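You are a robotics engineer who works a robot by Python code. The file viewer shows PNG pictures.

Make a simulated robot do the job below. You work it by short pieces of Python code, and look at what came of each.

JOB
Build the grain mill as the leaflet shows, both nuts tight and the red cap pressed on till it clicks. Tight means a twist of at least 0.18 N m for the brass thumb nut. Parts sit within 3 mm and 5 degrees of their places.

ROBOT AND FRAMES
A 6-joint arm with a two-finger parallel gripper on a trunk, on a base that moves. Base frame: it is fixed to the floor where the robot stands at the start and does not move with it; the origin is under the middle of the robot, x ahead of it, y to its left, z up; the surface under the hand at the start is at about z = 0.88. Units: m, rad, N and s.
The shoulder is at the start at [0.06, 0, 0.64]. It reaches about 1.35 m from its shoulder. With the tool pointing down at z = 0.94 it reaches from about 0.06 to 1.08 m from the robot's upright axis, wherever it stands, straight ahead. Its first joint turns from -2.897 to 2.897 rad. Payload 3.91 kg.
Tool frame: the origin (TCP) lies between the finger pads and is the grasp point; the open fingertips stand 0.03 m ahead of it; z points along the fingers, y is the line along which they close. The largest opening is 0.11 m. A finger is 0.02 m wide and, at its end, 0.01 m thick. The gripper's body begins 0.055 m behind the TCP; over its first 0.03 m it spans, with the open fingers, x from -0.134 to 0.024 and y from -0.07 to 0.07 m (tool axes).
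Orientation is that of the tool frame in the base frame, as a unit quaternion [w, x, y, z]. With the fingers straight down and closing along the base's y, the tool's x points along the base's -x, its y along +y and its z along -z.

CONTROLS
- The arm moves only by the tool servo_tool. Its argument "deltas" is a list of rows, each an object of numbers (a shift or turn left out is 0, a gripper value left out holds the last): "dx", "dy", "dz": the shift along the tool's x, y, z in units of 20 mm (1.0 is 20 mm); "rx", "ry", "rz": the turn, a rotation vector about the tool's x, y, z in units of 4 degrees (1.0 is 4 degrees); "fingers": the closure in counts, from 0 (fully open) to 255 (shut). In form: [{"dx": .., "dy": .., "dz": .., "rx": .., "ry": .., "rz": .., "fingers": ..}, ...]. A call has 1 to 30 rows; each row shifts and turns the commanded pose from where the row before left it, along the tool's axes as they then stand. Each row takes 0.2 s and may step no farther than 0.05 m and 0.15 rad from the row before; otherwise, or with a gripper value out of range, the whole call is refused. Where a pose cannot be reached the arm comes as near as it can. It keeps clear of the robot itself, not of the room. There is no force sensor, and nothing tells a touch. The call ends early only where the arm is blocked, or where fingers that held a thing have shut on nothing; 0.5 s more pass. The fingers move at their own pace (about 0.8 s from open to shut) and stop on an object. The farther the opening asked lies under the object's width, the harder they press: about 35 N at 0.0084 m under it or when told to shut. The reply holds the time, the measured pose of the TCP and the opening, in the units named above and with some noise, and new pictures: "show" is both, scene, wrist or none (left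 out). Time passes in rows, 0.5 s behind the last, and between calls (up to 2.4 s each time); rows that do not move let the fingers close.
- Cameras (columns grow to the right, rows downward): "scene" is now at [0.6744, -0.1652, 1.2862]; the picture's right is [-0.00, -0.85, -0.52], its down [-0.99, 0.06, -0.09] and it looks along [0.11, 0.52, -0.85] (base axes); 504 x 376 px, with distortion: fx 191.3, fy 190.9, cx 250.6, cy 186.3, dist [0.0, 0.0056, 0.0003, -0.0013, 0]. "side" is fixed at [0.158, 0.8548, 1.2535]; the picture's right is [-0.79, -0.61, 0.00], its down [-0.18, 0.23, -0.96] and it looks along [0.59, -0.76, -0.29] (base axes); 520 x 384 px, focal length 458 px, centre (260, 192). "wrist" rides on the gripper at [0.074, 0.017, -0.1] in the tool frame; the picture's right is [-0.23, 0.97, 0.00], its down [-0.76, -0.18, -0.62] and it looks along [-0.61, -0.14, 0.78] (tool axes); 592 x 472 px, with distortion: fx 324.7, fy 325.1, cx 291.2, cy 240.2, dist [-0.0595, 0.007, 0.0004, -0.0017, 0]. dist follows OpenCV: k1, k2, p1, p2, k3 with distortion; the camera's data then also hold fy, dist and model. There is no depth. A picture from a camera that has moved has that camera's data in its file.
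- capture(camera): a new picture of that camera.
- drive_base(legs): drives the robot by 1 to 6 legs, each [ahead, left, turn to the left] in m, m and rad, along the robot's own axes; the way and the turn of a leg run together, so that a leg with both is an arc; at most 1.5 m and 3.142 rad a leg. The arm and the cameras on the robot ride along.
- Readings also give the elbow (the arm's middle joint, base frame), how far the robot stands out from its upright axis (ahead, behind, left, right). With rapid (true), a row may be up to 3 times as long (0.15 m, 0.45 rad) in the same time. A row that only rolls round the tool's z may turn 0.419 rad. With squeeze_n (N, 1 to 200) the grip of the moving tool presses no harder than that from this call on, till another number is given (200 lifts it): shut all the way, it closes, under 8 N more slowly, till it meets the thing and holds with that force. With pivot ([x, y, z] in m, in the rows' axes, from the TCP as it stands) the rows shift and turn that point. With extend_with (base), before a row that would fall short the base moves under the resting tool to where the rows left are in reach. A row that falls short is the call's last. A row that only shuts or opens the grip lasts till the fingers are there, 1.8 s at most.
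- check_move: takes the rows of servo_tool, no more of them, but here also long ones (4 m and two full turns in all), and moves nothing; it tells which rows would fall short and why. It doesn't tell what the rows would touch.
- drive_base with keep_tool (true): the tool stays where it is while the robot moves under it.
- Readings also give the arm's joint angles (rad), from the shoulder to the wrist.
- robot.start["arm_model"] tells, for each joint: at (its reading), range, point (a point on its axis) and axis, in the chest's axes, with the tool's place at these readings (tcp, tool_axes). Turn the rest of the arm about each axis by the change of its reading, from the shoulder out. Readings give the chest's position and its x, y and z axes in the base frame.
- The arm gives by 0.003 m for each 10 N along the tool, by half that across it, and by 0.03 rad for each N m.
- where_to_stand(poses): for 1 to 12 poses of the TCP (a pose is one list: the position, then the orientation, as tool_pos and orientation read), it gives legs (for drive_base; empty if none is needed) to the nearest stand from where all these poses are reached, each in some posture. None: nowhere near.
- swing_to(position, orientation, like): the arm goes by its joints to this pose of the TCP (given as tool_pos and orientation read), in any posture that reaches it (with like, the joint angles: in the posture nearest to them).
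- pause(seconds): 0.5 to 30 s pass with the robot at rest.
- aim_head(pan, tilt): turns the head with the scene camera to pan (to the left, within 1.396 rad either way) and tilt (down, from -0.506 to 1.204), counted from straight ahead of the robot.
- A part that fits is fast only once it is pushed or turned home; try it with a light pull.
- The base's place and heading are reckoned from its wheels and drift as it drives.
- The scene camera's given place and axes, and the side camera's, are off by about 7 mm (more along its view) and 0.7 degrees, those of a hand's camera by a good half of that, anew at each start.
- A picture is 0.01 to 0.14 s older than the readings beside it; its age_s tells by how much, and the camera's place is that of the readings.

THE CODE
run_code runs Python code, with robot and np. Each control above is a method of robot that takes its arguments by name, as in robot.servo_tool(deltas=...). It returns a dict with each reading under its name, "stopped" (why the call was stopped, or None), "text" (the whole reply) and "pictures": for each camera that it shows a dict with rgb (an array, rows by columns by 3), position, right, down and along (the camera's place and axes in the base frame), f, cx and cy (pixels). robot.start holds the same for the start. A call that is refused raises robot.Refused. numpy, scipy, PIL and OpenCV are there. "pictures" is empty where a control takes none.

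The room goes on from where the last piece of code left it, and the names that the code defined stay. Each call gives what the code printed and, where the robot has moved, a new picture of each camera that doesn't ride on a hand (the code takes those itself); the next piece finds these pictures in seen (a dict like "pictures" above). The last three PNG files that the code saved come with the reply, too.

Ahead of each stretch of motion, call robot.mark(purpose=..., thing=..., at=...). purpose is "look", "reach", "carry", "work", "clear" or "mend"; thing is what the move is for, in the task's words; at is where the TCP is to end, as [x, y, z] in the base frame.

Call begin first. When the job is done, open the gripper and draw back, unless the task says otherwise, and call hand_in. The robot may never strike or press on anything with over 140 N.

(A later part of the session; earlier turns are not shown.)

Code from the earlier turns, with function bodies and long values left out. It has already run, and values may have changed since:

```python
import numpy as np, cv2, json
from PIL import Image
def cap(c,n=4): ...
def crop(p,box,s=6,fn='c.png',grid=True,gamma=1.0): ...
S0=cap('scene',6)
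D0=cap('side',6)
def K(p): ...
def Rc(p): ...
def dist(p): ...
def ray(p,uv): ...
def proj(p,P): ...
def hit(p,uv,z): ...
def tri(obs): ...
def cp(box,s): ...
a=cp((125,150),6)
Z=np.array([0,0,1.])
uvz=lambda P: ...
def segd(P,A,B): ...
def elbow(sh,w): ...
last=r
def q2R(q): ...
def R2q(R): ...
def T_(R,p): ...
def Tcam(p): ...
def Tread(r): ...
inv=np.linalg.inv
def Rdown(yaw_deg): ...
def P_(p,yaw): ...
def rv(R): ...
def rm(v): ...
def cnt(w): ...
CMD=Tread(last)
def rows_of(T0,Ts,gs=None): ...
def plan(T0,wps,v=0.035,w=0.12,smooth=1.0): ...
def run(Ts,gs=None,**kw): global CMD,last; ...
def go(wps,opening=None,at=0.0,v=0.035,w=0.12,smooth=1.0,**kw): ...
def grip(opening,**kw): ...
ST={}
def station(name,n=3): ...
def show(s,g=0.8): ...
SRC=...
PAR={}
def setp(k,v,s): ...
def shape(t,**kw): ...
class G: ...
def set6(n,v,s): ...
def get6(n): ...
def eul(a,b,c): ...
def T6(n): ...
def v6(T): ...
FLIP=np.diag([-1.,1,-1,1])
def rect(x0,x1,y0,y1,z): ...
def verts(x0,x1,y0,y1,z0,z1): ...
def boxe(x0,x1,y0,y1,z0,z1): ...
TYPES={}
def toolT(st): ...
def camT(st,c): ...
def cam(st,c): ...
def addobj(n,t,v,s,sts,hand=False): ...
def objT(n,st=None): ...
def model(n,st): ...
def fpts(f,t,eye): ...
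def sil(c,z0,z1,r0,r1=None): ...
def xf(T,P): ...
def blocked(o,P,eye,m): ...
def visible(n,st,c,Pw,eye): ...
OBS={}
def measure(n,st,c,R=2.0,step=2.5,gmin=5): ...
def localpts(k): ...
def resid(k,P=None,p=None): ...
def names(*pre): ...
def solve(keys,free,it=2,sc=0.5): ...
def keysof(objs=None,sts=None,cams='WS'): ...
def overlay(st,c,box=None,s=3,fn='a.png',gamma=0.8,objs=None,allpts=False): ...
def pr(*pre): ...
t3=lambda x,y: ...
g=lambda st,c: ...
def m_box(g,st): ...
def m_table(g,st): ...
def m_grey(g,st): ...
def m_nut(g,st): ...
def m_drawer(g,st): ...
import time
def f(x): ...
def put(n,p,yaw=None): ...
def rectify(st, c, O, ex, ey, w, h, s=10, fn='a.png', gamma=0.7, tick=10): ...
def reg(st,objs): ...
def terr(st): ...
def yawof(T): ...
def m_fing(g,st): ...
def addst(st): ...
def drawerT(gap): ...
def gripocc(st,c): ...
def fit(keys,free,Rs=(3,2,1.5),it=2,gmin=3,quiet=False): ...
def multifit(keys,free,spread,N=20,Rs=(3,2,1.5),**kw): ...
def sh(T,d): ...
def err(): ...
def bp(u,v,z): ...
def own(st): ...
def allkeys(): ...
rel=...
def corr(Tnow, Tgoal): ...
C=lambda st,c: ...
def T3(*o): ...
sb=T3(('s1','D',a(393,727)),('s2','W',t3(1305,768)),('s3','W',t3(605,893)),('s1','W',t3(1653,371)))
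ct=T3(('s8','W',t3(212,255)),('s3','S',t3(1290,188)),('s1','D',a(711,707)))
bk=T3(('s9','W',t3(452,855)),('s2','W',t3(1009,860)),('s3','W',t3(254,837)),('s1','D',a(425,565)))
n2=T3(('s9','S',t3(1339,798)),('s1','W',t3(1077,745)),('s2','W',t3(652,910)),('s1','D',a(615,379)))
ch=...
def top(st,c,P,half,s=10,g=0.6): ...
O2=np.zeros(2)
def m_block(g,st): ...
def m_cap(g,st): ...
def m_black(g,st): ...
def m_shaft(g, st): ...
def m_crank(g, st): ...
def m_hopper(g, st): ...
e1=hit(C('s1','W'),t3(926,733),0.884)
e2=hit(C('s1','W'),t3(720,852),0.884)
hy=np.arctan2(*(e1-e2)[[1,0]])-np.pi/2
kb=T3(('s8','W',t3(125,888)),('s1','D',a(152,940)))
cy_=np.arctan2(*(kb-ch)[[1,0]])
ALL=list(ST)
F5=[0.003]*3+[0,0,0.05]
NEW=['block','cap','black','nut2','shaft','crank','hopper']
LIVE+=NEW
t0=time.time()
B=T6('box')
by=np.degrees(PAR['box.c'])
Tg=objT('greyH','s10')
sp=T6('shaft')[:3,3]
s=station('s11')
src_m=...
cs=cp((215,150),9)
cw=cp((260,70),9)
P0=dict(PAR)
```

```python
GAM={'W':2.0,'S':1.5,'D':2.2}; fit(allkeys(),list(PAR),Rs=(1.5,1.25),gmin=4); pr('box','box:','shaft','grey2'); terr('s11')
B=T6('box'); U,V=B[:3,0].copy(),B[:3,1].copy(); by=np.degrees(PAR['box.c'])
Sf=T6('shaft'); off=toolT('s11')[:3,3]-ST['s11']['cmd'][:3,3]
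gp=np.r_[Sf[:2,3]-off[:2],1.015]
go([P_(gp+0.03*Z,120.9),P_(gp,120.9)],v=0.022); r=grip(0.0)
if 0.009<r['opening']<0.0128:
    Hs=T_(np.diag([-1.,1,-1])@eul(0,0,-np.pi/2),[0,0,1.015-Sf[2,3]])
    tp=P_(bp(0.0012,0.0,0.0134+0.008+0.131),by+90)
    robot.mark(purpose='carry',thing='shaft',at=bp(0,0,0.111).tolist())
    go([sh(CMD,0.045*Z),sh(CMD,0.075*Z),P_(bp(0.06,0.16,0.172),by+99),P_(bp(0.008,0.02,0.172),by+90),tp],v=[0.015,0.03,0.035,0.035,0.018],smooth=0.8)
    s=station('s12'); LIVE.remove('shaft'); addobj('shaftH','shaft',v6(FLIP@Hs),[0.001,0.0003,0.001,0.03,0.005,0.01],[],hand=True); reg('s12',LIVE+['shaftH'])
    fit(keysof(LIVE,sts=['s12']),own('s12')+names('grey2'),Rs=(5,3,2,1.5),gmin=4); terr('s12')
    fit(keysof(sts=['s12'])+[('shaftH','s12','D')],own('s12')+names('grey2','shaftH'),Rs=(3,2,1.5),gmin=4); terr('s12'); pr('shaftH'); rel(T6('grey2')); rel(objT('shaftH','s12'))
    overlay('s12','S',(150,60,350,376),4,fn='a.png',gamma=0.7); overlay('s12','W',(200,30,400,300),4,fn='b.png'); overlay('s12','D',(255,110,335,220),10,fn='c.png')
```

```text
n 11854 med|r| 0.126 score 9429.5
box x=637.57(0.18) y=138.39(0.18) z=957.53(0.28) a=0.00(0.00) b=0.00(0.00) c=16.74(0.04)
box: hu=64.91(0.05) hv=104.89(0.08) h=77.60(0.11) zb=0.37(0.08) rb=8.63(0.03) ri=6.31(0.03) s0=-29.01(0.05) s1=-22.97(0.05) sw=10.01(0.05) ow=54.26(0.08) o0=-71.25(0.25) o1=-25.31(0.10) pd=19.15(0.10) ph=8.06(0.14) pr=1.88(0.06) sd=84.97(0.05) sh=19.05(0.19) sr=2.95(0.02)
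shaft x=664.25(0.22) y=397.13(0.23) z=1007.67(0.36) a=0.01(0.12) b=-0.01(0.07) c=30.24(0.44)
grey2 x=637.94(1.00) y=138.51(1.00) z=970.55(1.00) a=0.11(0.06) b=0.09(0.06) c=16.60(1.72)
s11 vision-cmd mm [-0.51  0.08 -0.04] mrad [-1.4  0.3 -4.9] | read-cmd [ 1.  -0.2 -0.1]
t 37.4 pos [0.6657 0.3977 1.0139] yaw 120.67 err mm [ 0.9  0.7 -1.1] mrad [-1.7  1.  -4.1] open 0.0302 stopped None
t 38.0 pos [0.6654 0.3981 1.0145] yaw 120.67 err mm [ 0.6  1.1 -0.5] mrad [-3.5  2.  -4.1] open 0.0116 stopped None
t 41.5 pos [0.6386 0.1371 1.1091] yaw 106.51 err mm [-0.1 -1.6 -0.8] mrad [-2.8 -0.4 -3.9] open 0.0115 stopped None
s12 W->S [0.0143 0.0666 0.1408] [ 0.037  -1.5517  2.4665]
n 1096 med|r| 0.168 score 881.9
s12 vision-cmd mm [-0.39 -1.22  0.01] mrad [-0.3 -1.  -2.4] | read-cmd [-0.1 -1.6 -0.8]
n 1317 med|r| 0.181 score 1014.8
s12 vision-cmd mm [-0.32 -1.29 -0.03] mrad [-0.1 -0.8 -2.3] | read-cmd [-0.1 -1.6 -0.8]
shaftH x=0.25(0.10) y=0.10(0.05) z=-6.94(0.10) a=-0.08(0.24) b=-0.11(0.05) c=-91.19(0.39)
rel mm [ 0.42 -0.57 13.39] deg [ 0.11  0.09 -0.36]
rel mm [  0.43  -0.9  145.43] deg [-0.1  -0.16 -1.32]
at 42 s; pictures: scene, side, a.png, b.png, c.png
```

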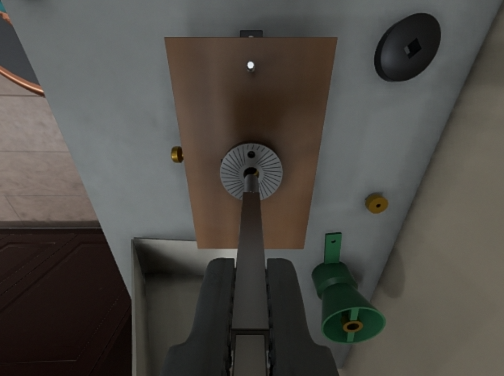

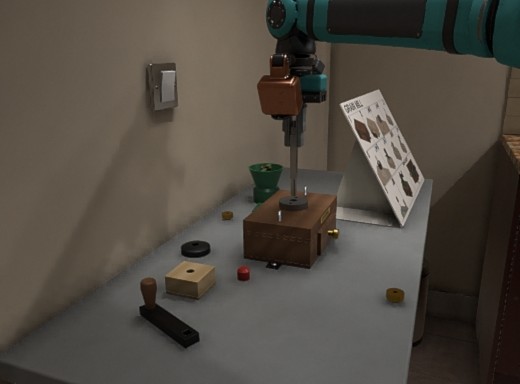

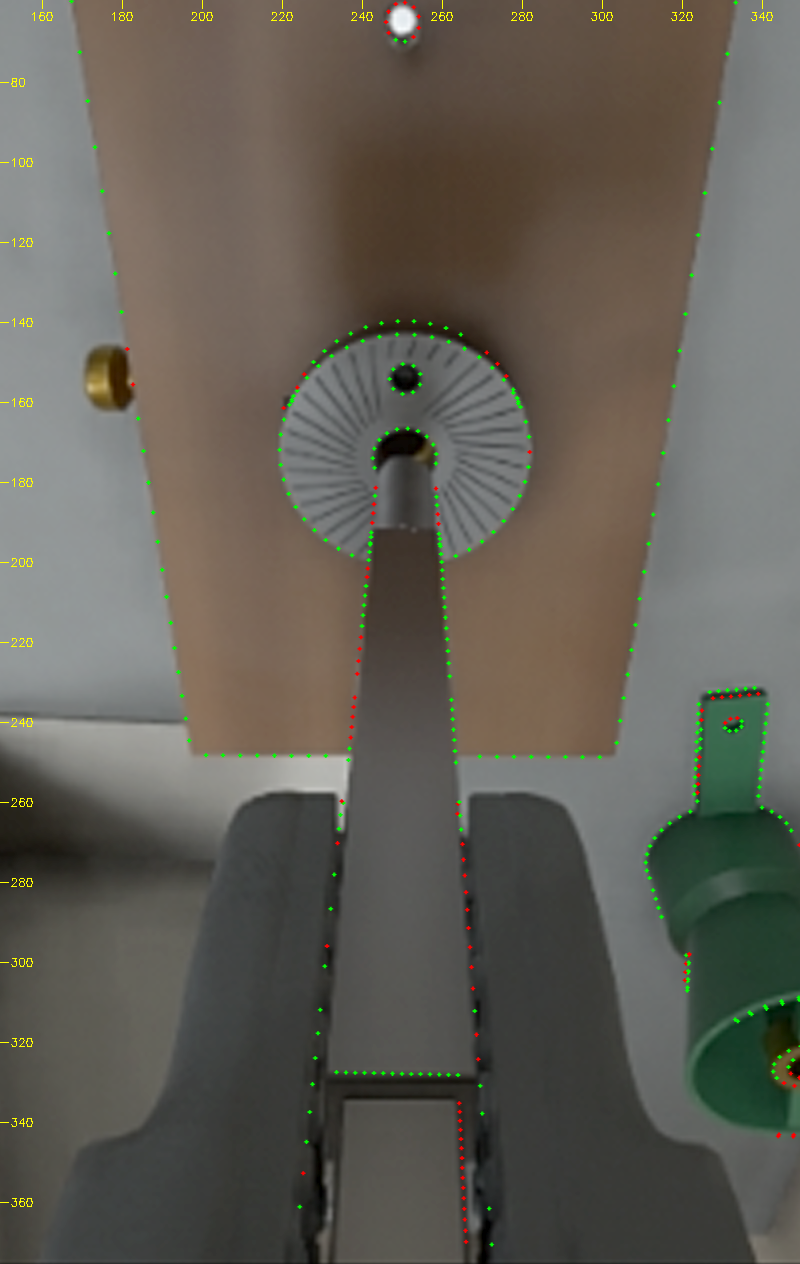

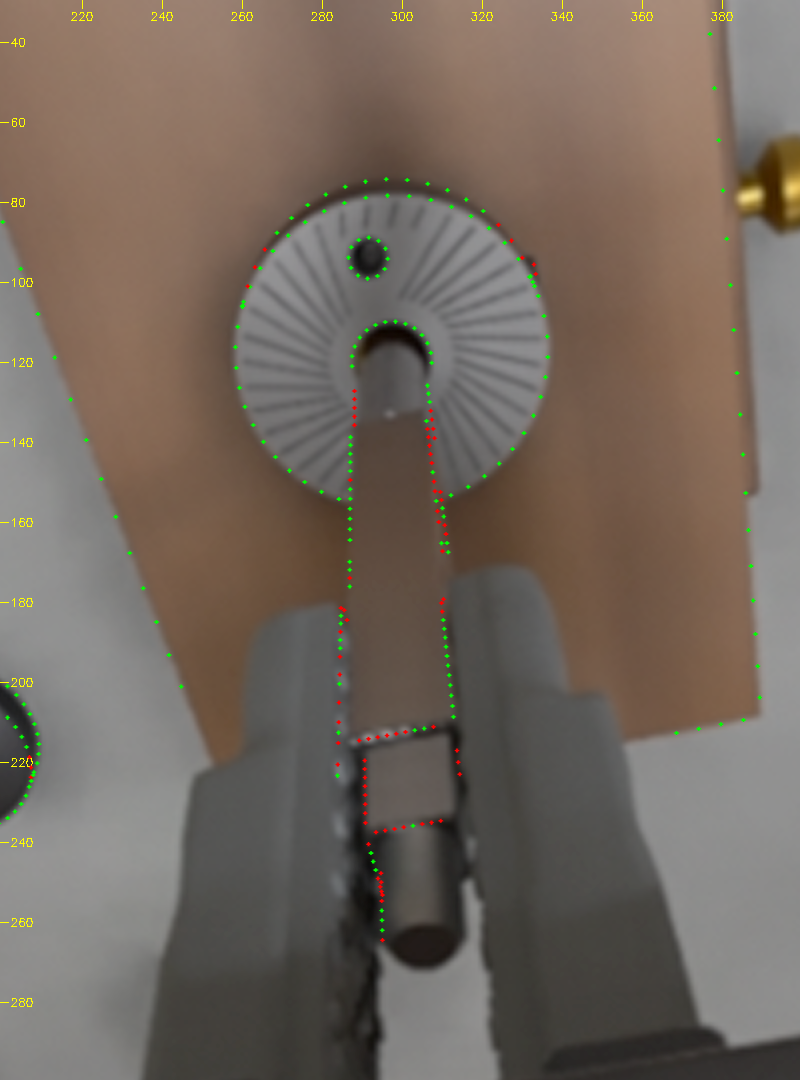

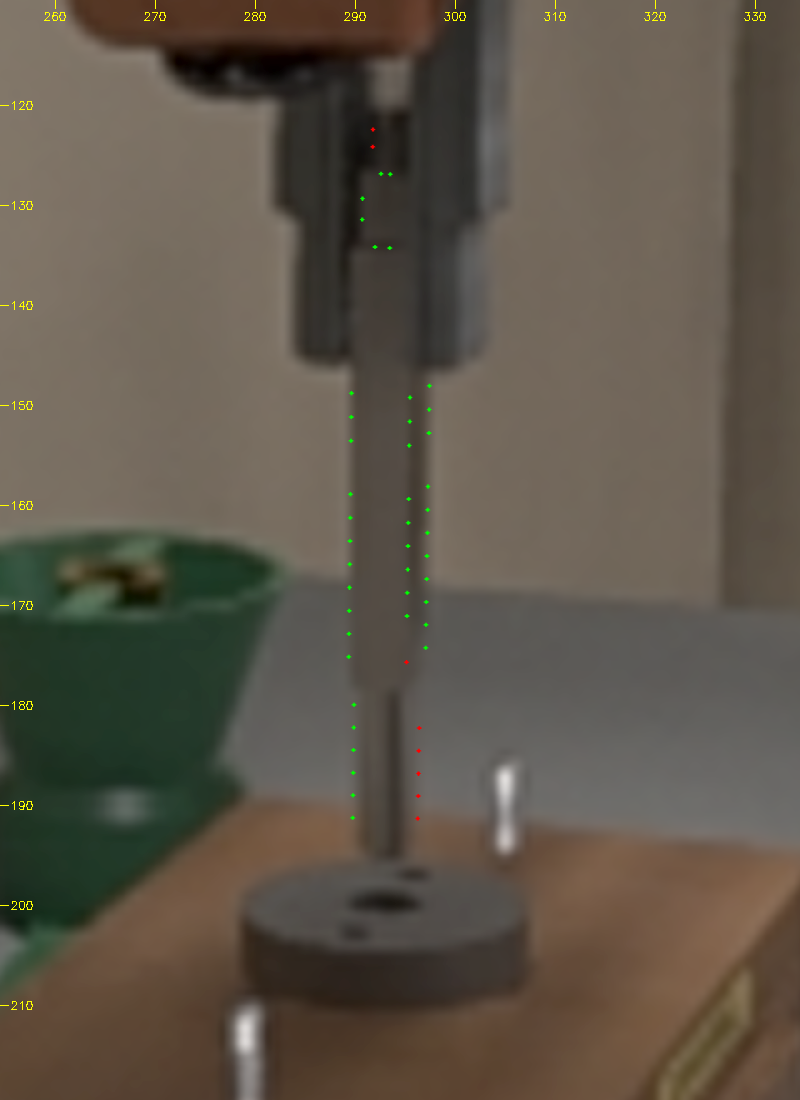

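```python
def m_shaft(g,st):
    F=verts(-g.a,g.a,-g.a,g.a,-g.L,-g.L/2)+verts(-g.a,g.a,-g.a,g.a,-g.L/2,0)+rect(-g.a,g.a,-g.a,g.a,0)+verts(-g.b,g.b,-g.b,g.b,0,g.h1)+rect(-g.b,g.b,-g.b,g.b,g.h1)+sil((0,0),g.h1,g.h2-0.002,g.r)+sil((0,0),-g.L2,-g.L,g.R)
    F+=[('C',(0,0,-g.L2),g.R),('C',(0,0,g.h2),g.rt)]+rect(-g.a,g.a,-g.a,g.a,-g.L)
    return F,[('B',(-g.a,-g.a,-g.L),(g.a,g.a,0)),('B',(-g.b,-g.b,0),(g.b,g.b,g.h1)),('Y',O2,g.h1,g.h2,g.r),('Y',O2,-g.L2,-g.L,g.R)]
TYPES['shaft']=m_shaft; shape('shaft',R=(5.4,0.3),L2=(122,2),L=(88,2),rt=(3.3,0.5),h2=(27,1.5))
setp('shaftH.c',-np.pi/2,0.002)
ks=keysof(sts=['s12'])+[('shaftH','s12','D')]+keysof(['shaft'],['s11'])
multifit(ks,own('s12')+names('grey2','shaftH','shaft:','shaft'),{'shaft:L2':0.001,'shaft:L':0.001,'shaftH.a':0.005},N=5,gmin=4); pr('shaft:','shaftH'); terr('s12')
Tn=objT('shaftH','s12'); rel(Tn); foot=xf(inv(B)@Tn,[0,0,-PAR['shaft:L2']]); print(foot*1000)
Image.fromarray(np.hstack([overlay('s12','S',(230,155,270,205),16,None,0.7),overlay('s12','W',(277,100,317,150),16,None)])).save('a.png')
```

```text
scores [1229.3 1228.8 1228.6 1228.2 1228.2]
n 1631 med|r| 0.182 score 1253.0
shaft: a=5.88(0.03) b=4.52(0.03) L=87.01(0.28) L2=120.97(0.46) h1=13.13(0.20) h2=25.66(0.16) r=3.96(0.07) R=5.78(0.09) rt=3.05(0.05)
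shaftH x=0.11(0.10) y=0.04(0.04) z=-6.88(0.10) a=-0.15(0.07) b=-0.02(0.04) c=-90.03(0.11)
s12 vision-cmd mm [-0.19 -1.09 -0.04] mrad [-0.8 -0.3 -2.3] | read-cmd [-0.1 -1.6 -0.8]
rel mm [  0.67  -0.88 145.49] deg [-0.2  -0.02 -0.16]
[ 0.7133 -1.3052 24.5185]
at 42 s; pictures: a.png
```

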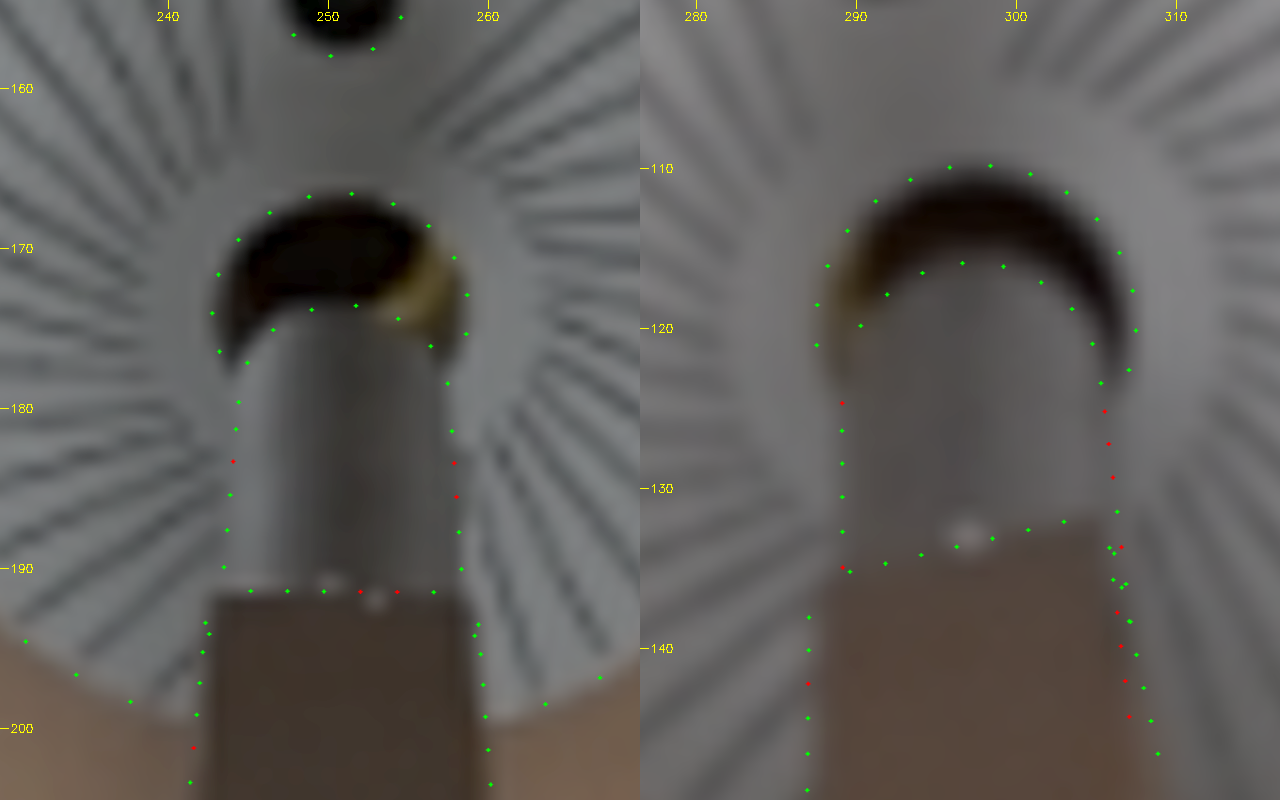

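```python
T0=sh(CMD,-foot[0]*U-foot[1]*V*0.9)
go([sh(T0,-0.006*Z),sh(T0,-0.022*Z)],v=0.007,smooth=0.5)
def locate(st,hand=(),free=(),Rs=(5,3,2,1.5),D=False):
    s=station(st); reg(st,LIVE+list(hand))
    fit(keysof(LIVE,sts=[st]),own(st),Rs=Rs,gmin=4,quiet=True)
    fit(keysof(sts=[st])+([(h,st,'D') for h in hand] if D else []),own(st)+names(*free),Rs=(2.5,1.5),gmin=4); terr(st); return s
s=locate('s13',['shaftH']); Tn=objT('shaftH','s13'); rel(Tn); foot=xf(inv(B)@Tn,[0,0,-PAR['shaft:L2']]); print(foot*1000)
T0=sh(CMD,-foot[0]*U-foot[1]*V)
go([sh(T0,-0.001*Z),sh(T0,-(foot[2]+0.005)*Z)],v=0.003,smooth=0.3)
if err()[2]<0.0025:
    go(sh(T0,-(foot[2]+0.021)*Z),v=0.006,smooth=0.5)
s=locate('s14',['shaftH'],['shaftH'],D=True); Tn=objT('shaftH','s14'); rel(Tn); pr('shaftH'); print(xf(inv(B)@Tn,[0,0,-PAR['shaft:L2']])*1000)
overlay('s14','S',(150,60,350,376),4,fn='a.png',gamma=0.7); overlay('s14','D',(255,130,335,220),10,fn='c.png');
```

```text
t 42.9 pos [0.6367 0.1394 1.0883] yaw 106.51 err mm [-1.  -0.3  0.4] mrad [-2.4 -3.2 -3.9] open 0.0115 stopped None
s13 W->S [0.0147 0.066  0.1417] [ 0.0381 -1.5517  2.4665]
n 1245 med|r| 0.172 score 972.2
s13 vision-cmd mm [-0.78 -0.92  0.66] mrad [-0.5 -1.4 -2.1] | read-cmd [-1.  -0.3  0.4]
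rel mm [ -0.56   0.62 124.18] deg [-0.2  -0.09 -0.15]
[-0.3764  0.1977  3.2109]
t 44.0 pos [0.6376 0.1386 1.0789] yaw 106.51 err mm [-0.5 -1.  -0.8] mrad [-2.8 -0.4 -3.9] open 0.0115 stopped None
t 45.1 pos [0.637  0.1378 1.0671] yaw 106.58 err mm [-1.1 -1.8  3.4] mrad [-3.6 -4.8 -2.7] open 0.0115 stopped None
s14 W->S [0.0141 0.0661 0.1407] [ 0.0371 -1.5516  2.4654]
n 1241 med|r| 0.169 score 960.2
s14 vision-cmd mm [-0.95 -0.51  2.71] mrad [-1.  -3.  -2.2] | read-cmd [-1.1 -1.8  3.4]
rel mm [ -0.17   0.93 102.06] deg [-0.22 -0.27 -0.13]
shaftH x=0.18(0.07) y=-0.01(0.04) z=-6.84(0.07) a=-0.12(0.08) b=-0.12(0.05) c=-90.00(0.11)
[  0.4026   0.4585 -18.9089]
at 45 s; pictures: scene, side, a.png, c.png
```

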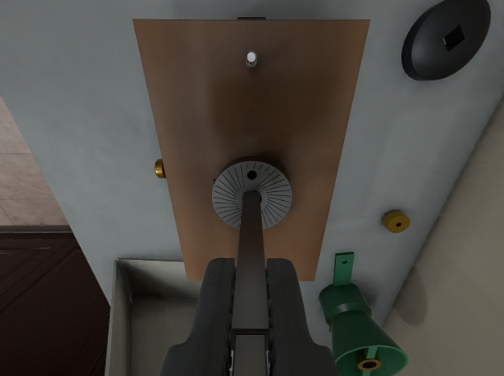

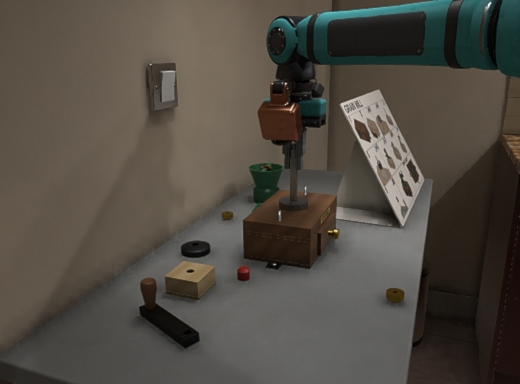

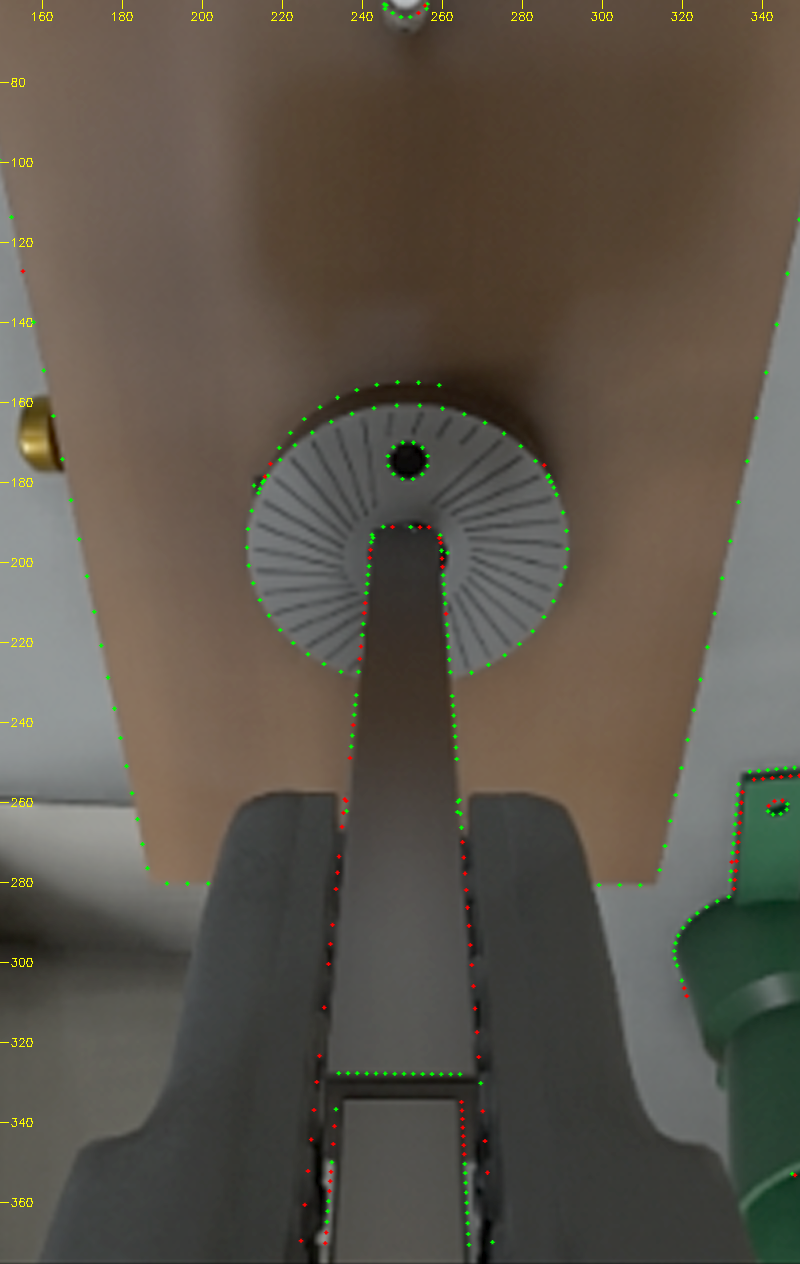

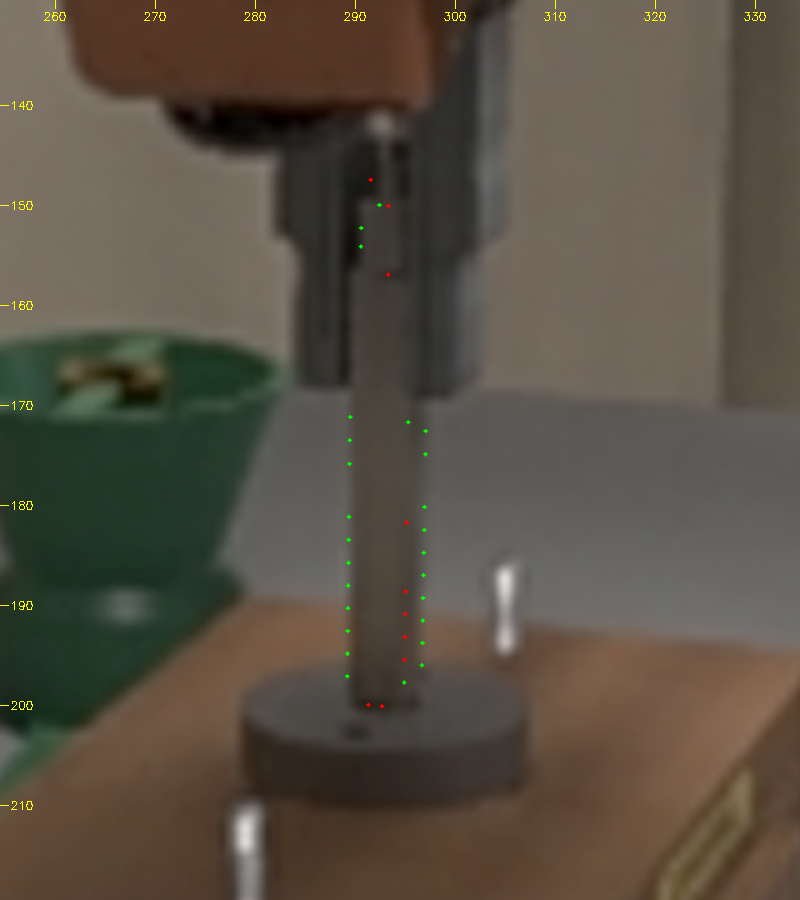

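```python
Tt=toolT('s2')
im1=rectify('s2','D',xf(Tt,[-0.14,0.0,-0.23]),Tt[:3,0],Tt[:3,2],260,270,4,None,0.6)
Image.fromarray(im1).save('a.png'); print('eye in tool',xf(inv(Tt),C('s2','D')['position']))
Tt=toolT('s8')
im2=rectify('s8','D',xf(Tt,[0.0,-0.1,-0.27]),Tt[:3,1],Tt[:3,2],300,310,4,None,0.6); Image.fromarray(im2).save('b.png'); print('eye in tool',xf(inv(Tt),C('s8','D')['position']))
for st,c,uv in [('s11','S',t3(1318,5)),('s11','S',t3(1135,470)),('s11','S',t3(985,858)),('s9','S',t3(1273,1055)),('s9','S',t3(1510,735)),('s9','W',t3(5,572)),('s9','W',t3(375,992)),('s1','W',t3(1340,700)),('s1','W',t3(900,880))]:
    print('wall',xf(inv(B),hit(C(st,c),uv,0.88))*1000)
print('leaf TL'); Ltl=T3(('s1','W',t3(646,872)),('s1','D',(339.3,103.8)))
print('leaf BL'); Lbl=T3(('s1','W',t3(551,193)),('s1','D',(402,226)),('s1','S',t3(957,455)),('s2','W',t3(142,71)))
print('leaf BR',xf(inv(B),hit(C('s1','D'),(424,178.5),Lbl[2])))
print('foot',xf(inv(B),hit(C('s1','W'),t3(779,548),0.882)))
for P in [(0.8354,0.3045,1.234),(0.8565,0.2241,1.1495)]: print('switch',xf(inv(B),np.array(P)+[0.006,0.002,-0.004]))
print('switch rocker',xf(inv(B),tri([(D0,(482/3,213/3)),(S0,(90/3,330/3))])[0]+[0.006,0.002,-0.004]),xf(inv(B),tri([(D0,(523/3,303/3)),(S0,(252/3,335/3))])[0]+[0.006,0.002,-0.004]))
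print('head cam in tool',xf(inv(toolT('s12')),C('s12','S')['position']),'wrist',xf(inv(toolT('s12')),C('s12','W')['position']))
for n in ['black','nut2','hopper','nut1','crank','cap']: print(n); rel(T6(n))
```

```text
eye in tool [ 0.0259  0.7674 -0.1226]
eye in tool [-0.6357  0.0101 -0.2926]
wall [247.5863 391.5627 -77.5318]
wall [248.6863 253.9709 -77.5318]
wall [249.4688  25.0017 -77.5318]
wall [ 248.637  -264.7949  -77.5318]
wall [247.9287 -65.8811 -77.5318]
wall [246.8801  -8.4721 -77.5318]
wall [248.415  186.0194 -77.5318]
wall [248.4404  69.8583 -77.5318]
wall [ 251.0128 -237.5564  -77.5318]
leaf TL
[ 0.6365 -0.0324  1.1444] box [ -50.2 -163.2  186.9] [0.4 0.4]
leaf BL
[ 0.4891 -0.0669  0.8856] box [-201.3 -153.8  -71.9] [0.3 0.8 1.1 1.1]
leaf BR [-0.2265 -0.5819 -0.0719]
foot [-0.0088 -0.1656 -0.0755]
switch [0.2436 0.1023 0.2725]
switch [0.2407 0.0192 0.188 ]
switch rocker [0.2319 0.0855 0.2584] [0.2315 0.046  0.2029]
head cam in tool [-0.0677 -0.0001 -0.0254] wrist [ 0.0782  0.0129 -0.1027]
black
rel mm [165.38 108.46 -61.63] deg [ 0.   0.  44.2]
nut2
rel mm [186.58 -80.36 -62.85] deg [  0.     0.   -16.74]
hopper
rel mm [ 150.43 -241.77  -77.57] deg [0.   0.   7.42]
nut1
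rel mm [-217.26  163.05  -62.45] deg [  0.     0.   -16.74]
crank
rel mm [ 32.18 369.51 -64.05] deg [  0.     0.   -24.25]
cap
rel mm [ 33.01 177.45 -57.75] deg [  0.     0.   -16.74]
at 45 s; pictures: a.png, b.png
```

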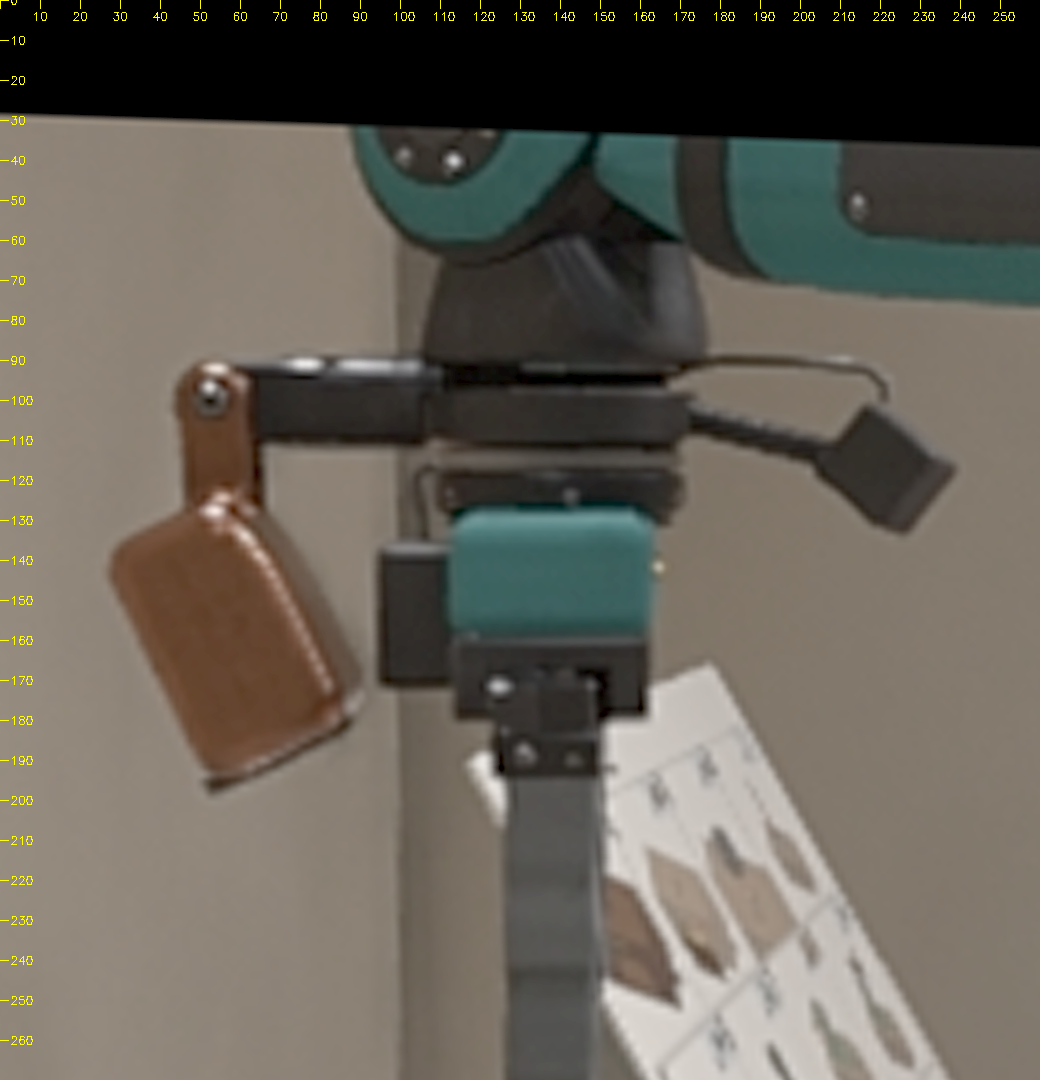

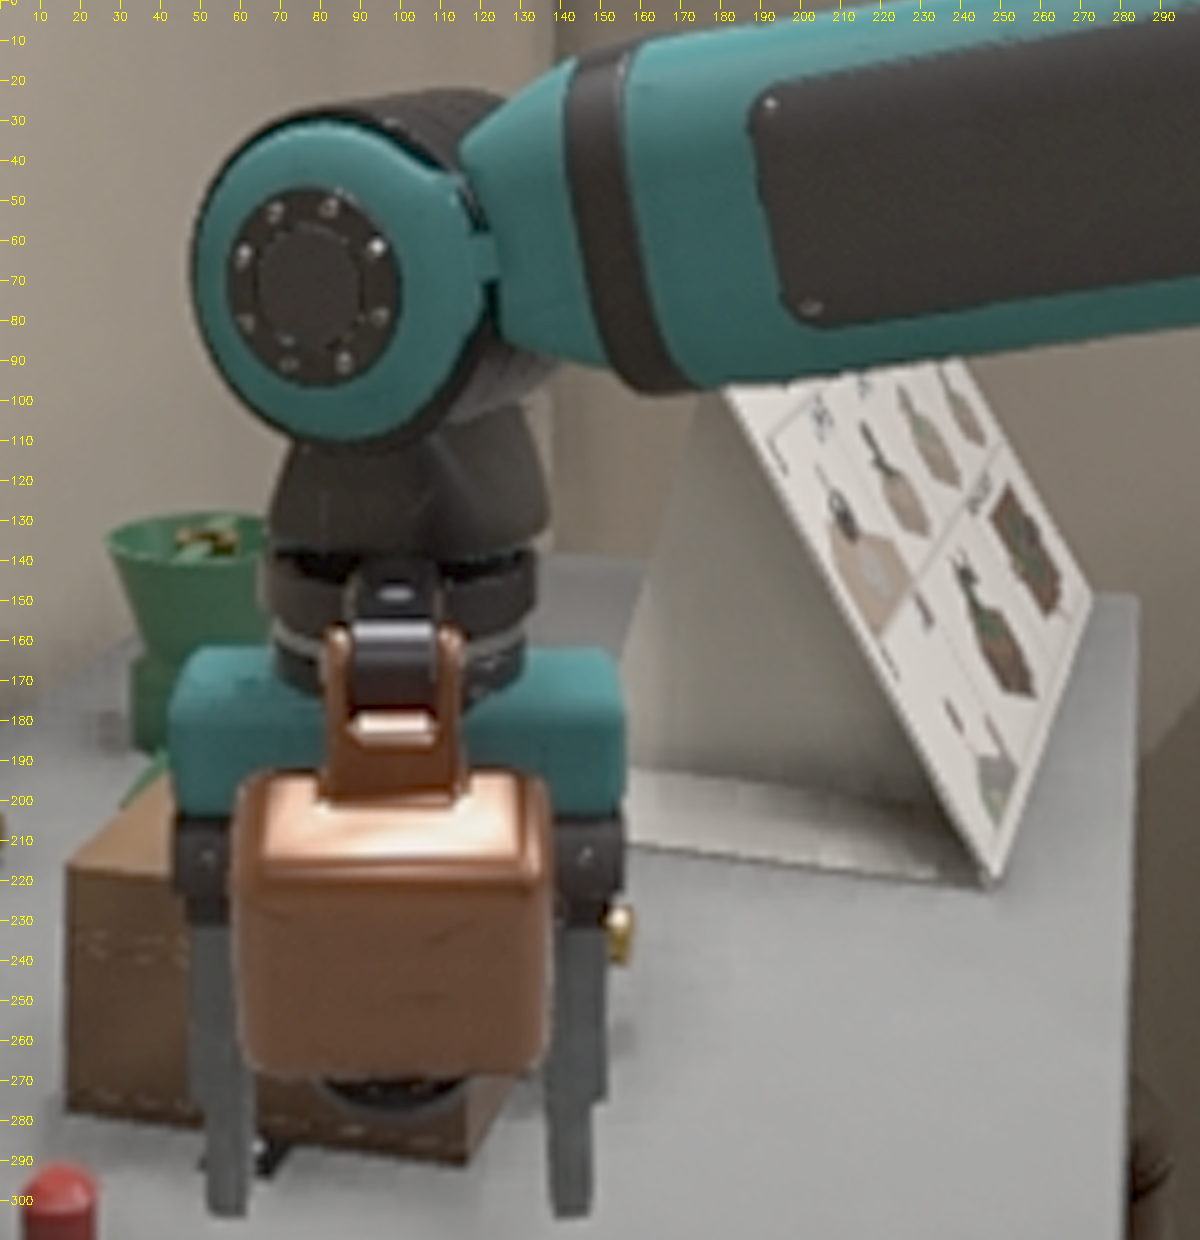

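```python
def boxpts(lo,hi,s=0.004):
    ax=[np.linspace(l,h,max(2,int(np.ceil((h-l)/s))+1)) for l,h in zip(lo,hi)]; P=np.stack(np.meshgrid(*ax,indexing='ij'),-1); m=np.zeros(P.shape[:3],bool)
    m[[0,-1]]=True; m[:,[0,-1]]=True; m[:,:,[0,-1]]=True; return P[m]
def cylpts(r,z0,z1,n=32): return np.array([(r*np.cos(t),r*np.sin(t),z) for t in np.linspace(0,2*np.pi,n,endpoint=False) for z in np.linspace(z0,z1,max(2,int(abs(z1-z0)/0.005)+1))])
HEAD=[0.0,0.45]
def handpts(op,head=None):
    pan,tilt=head or HEAD; h=op/2; mir=lambda P:np.vstack([P,P*[1,-1,1]])
    hd=np.vstack([boxpts((-0.044,-0.035,0.025),(0.001,0.035,0.086),0.005),cylpts(0.021,0.086,0.092)+[-0.022,0,0],boxpts((-0.02,-0.015,-0.009),(0.009,0.015,0.03),0.008)])
    hd=hd@(rm([-pan,0,0])@rm([0,tilt,0])).T+[-0.087,0,-0.131]
    return dict(fing=mir(np.vstack([boxpts((-0.01,h,0.009),(0.01,h+0.01,0.03),0.003),boxpts((-0.011,h,-0.04),(0.011,h+0.015,0.009)),boxpts((-0.013,h-0.002,-0.06),(0.013,h+0.016,-0.04))])),
      body=np.vstack([boxpts((-0.024,-0.056,-0.102),(0.024,0.056,-0.055)),boxpts((-0.046,-0.025,-0.095),(-0.024,0.025,-0.058)),cylpts(0.036,-0.165,-0.102)]),
      head=np.vstack([hd,boxpts((-0.095,-0.012,-0.14),(-0.03,0.012,-0.119),0.008)]),
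      wcam=np.vstack([boxpts((0.062,-0.006,-0.131),(0.099,0.042,-0.096)),boxpts((0.03,0,-0.141),(0.08,0.025,-0.114),0.008)]))
def sdbox(P,lo,hi):
    q=np.maximum(np.array(lo)-P,P-np.array(hi)); return np.linalg.norm(np.maximum(q,0),axis=1)+np.minimum(q.max(1),0)
def sdcyl(P,c,z0,z1,r):
    q=np.c_[np.linalg.norm(P[:,:2]-c,axis=1)-r,np.maximum(z0-P[:,2],P[:,2]-z1)]; return np.linalg.norm(np.maximum(q,0),axis=1)+np.minimum(q.max(1),0)
Bi=inv(B); l0=xf(Bi,Lbl); e1=xf(Bi,Ltl)-l0; Lh=np.linalg.norm(e1); e1/=Lh; e2=np.array([-0.0252,-0.428,0]); e2-=e1*(e1@e2); e2/=np.linalg.norm(e2); TL=inv(T_(np.c_[e1,e2,np.cross(e1,e2)],l0))
def sdhop(P,T):
    Q=xf(inv(T),P); return np.min([sdcyl(Q,O2,0,0.04,0.035),sdcyl(Q,O2,0.04,0.065,0.037),sdcyl(Q,O2,0.065,0.078,0.0415),sdcyl(Q,O2,0.078,0.091,0.046),sdbox(Q,(-0.014,-0.102,0),(0.014,0.102,0.004))],0)
zt=-0.0776; THop=Bi@T6('hopper'); TCr=Bi@T6('crank')
def sdcrank(P,T): Q=xf(inv(T),P); return np.minimum(sdbox(Q,(-0.012,-0.012,-0.013),(0.105,0.012,0)),sdcyl(Q,np.array([0.092,0]),0,0.044,0.012))
ENV=dict(table=lambda P:sdbox(P,(-0.25,-0.7,-0.12),(0.25,0.49,zt)),wall=lambda P:0.248-P[:,0],switch=lambda P:sdbox(P,(0.228,0.015,0.185),(0.25,0.105,0.276)),
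 box=lambda P:sdbox(P,(-0.073,-0.105,zt),(0.065,0.105,0)),studs=lambda P:np.minimum(sdcyl(P,np.array([0,0.085]),0,0.02,0.003),sdcyl(P,np.array([0,-0.085]),0,0.02,0.003)),
 grey=lambda P:sdcyl(P,O2,0,0.0134,0.029),shaft=lambda P:np.min([sdbox(P,(-0.006,-0.006,0),(0.006,0.006,0.102)),sdbox(P,(-0.0045,-0.0045,0),(0.0045,0.0045,0.116)),sdcyl(P,O2,0,0.128,0.004)],0),
 leaf=lambda P:np.minimum(sdbox(xf(TL,P),(0,0,-0.003),(Lh,0.43,0.003)),sdbox(P,(-0.2,-0.6,zt),(-0.008,-0.16,zt+0.004))),
 block=lambda P:sdbox(P,(0.0695,0.21,zt),(0.13,0.27,-0.046)),cap=lambda P:sdcyl(P,np.array([0.033,0.1775]),zt,zt+0.02,0.011),
 nut1=lambda P:sdcyl(P,np.array([-0.2173,0.163]),zt,zt+0.015,0.014),nut2=lambda P:sdcyl(P,np.array([0.1866,-0.0804]),zt,zt+0.015,0.014),
 hopper=lambda P:sdhop(P,THop),crank=lambda P:sdcrank(P,TCr))
SH=np.array([0.03,0.2826,0.64])
def armpts(T):
    w=xf(T,[0,0,-0.205]); e=elbow(SH,w)
    if e is None: return None
    f=(w-e)/np.linalg.norm(w-e); up=Z-f*(f@Z); up/=np.linalg.norm(up); e2=e+0.046*up; f=(w-e2)/np.linalg.norm(w-e2); ax=np.cross(f,T[:3,2]); ax/=np.linalg.norm(ax); o=np.cross(ax,f)
    return dict(fore=(w+np.linspace(0.04,0.5,60)[:,None]*-f,0.048),wrist=(cylpts(0.041,-0.052,0.052)@np.array([f,o,ax])+w,0),upper=(SH+np.linspace(0,1,60)[:,None]*(e-SH),0.065))
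def clear(Ts,op,held=None,head=None,lim=0.025,quiet=False):
    if isinstance(Ts,np.ndarray): Ts=[Ts]
    hp=handpts(op,head); res={}
    if held is not None: hp['held']=held
    for i,T in enumerate(Ts):
        parts={k:(xf(T,P),0) for k,P in hp.items()}; ap=armpts(T)
        if ap is None: print('out of reach',i); continue
        parts.update(ap)
        for k,(P,r_) in parts.items():
            Q=xf(Bi,P)
            for n,f in ENV.items():
                d=f(Q).min()-r_
                if d<res.get((k,n),(9,))[0]: res[k,n]=(d,i)
    out=sorted([(d,k,n,i) for (k,n),(d,i) in res.items() if d<lim])
    if not quiet: print('; '.join('%s-%s %.1f@%d'%(k,n,d*1000,i) for d,k,n,i in out),'of',len(Ts))
    return res
def Rlean(yawb,lean=0,roll=0): # yaw in the base's axes; lean>0: head side low; roll>0: top of the hand toward tool -y
    return rm([0,0,np.radians(by+yawb)])@rm([np.radians(roll),0,0])@rm([0,np.radians(lean),0])@np.diag([-1.,1,-1])
def pose_at(Pw,R,pt): return T_(R,np.array(Pw)-R@np.array(pt))
bkc=T6('black')[:3,3]
for ln in (24,26,28):
  for yw in (145,155):
    cpt=[-0.0055,0,0.03]; hz=0.0015+0.0045*np.sin(np.radians(ln))
    Tp=pose_at([*bkc[:2],0.88+hz],Rlean(yw,ln),cpt); Tq=pose_at(bp(0,0,0.0134+hz),Rlean(yw-44.2,ln),cpt)
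    print(ln,yw); clear(Tp,0.07); clear(Tq,0.067)
print(robot.check_move(deltas=rows_of(CMD,[sh(CMD,0.07*Z),sh(Tp,0.1*Z),Tp,sh(Tq,0.13*Z),Tq]))['text'])
```

```text
24 145
fing-table 1.6@0; head-block 9.7@0; body-box 23.2@0 of 1
body-shaft 2.4@0; fing-grey 5.0@0; fing-box 14.9@0; head-studs 23.1@0 of 1
24 155
fing-table 1.6@0; head-box 10.6@0; head-block 22.2@0; body-box 23.4@0 of 1
body-shaft 2.3@0; fing-grey 5.0@0; fing-box 14.9@0 of 1
26 145
fing-table 1.6@0; head-block 6.9@0; body-box 20.3@0; head-table 21.8@0; head-cap 24.5@0 of 1
fing-grey 5.0@0; body-shaft 5.5@0; fing-box 14.9@0; head-studs 20.6@0 of 1
26 155
fing-table 1.6@0; head-box 10.6@0; head-block 19.8@0; head-table 21.8@0; body-box 21.9@0 of 1
fing-grey 5.0@0; body-shaft 5.1@0; fing-box 14.9@0 of 1
28 145
fing-table 1.6@0; head-block 4.2@0; body-box 17.3@0; head-table 18.5@0; head-cap 20.6@0 of 1
fing-grey 5.0@0; body-shaft 7.9@0; fing-box 14.9@0; head-studs 18.3@0 of 1
28 155
fing-table 1.6@0; head-box 10.6@0; head-block 17.9@0; head-table 18.5@0; body-box 19.9@0; head-cap 21.2@0 of 1
fing-grey 5.0@0; body-shaft 7.3@0; fing-box 14.9@0; head-studs 25.0@0 of 1
every row is in reach
at 45 s; pictures: scene, side
```

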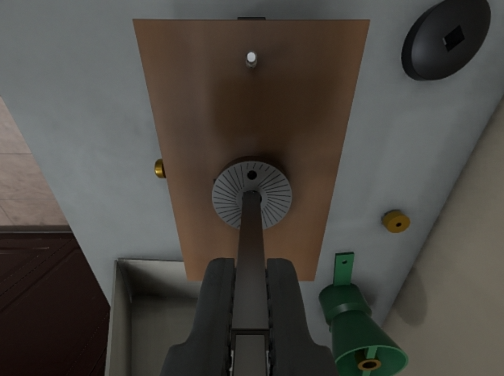

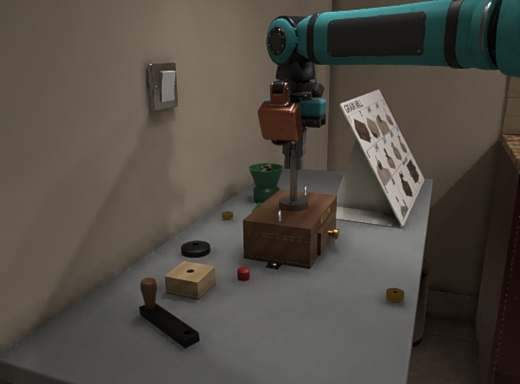

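```python
ln=27; cpt=[-0.0055,0,0.03]; hz=0.0017+0.0045*np.sin(np.radians(ln))
Tp=pose_at([*bkc[:2],0.88+hz],Rlean(150,ln),cpt)
w1=sh(CMD,0.066*Z); w2=pose_at(bp(0.07,0.05,0.135),Rlean(112,9),cpt); w3=pose_at(bp(0.155,0.105,0.03),Rlean(146,25),cpt); w4=sh(Tp,0.045*Z)
res=clear(plan(CMD,[w1,w2,w3,w4,Tp]),0.072)
Tsh=objT('shaftH','s14')
if min(d for (k,n),(d,i) in res.items() if (k,n)!=('fing','table'))>0.008:
    robot.mark(purpose='clear',thing='shaft',at=w1[:3,3].tolist())
    run([sh(CMD,0.0018*Z)]*2,[cnt(0.03),None])
    robot.mark(purpose='reach',thing='black millstone',at=Tp[:3,3].tolist())
    go([w1,w2,w3,w4],opening=0.072,at=0.1,v=[0.025,0.035,0.035,0.025])
    addobj('shaft2','shaft',v6(Tsh),[0.003,0.003,0.0005,0.03,0.03,0.03],[]); LIVE.append('shaft2')
    s=locate('s15',free=['black','black:']); pr('black','black:'); rel(T6('black')); print(last['joint angles'])
    overlay('s15','S',fn='a.png',gamma=0.7); overlay('s15','W',fn='b.png')
```

```text
fing-table 1.8@15; fing-shaft 11.3@4; head-block 11.5@15; head-box 18.2@14; body-box 20.0@15; head-table 20.4@15; head-cap 23.4@15 of 16
t 45.6 pos [0.6368 0.138  1.0668] yaw 106.58 err mm [-1.3 -1.6  1.3] mrad [-2.4 -3.2 -2.7] open 0.0304 stopped None
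t 49.4 pos [0.7561 0.291  0.9587] yaw 166.38 err mm [-0.1 -0.9  0.7] mrad [-2.5  2.1 -6.2] open 0.0722 stopped None
s15 W->S [0.0143 0.0651 0.1403] [ 0.0372 -1.5513  2.4667]
n 515 med|r| 0.124 score 395.7
s15 vision-cmd mm [-0.44 -0.69  0.5 ] mrad [-3.   0.9 -4.8] | read-cmd [-0.1 -0.9  0.7]
black x=765.21(0.26) y=289.57(0.30) z=895.53(0.22) a=0.00(0.00) b=0.00(0.00) c=59.73(0.81)
black: a=6.43(0.05) R=28.83(0.05) h1=4.12(0.11) h=16.27(0.17)
rel mm [165.77 108.02 -62.  ] deg [ 0.    0.   42.99]
[-0.047, 0.075, 0.0, 1.733, -0.169, 0.885, -2.779]
at 49 s; pictures: scene, side, a.png, b.png
```

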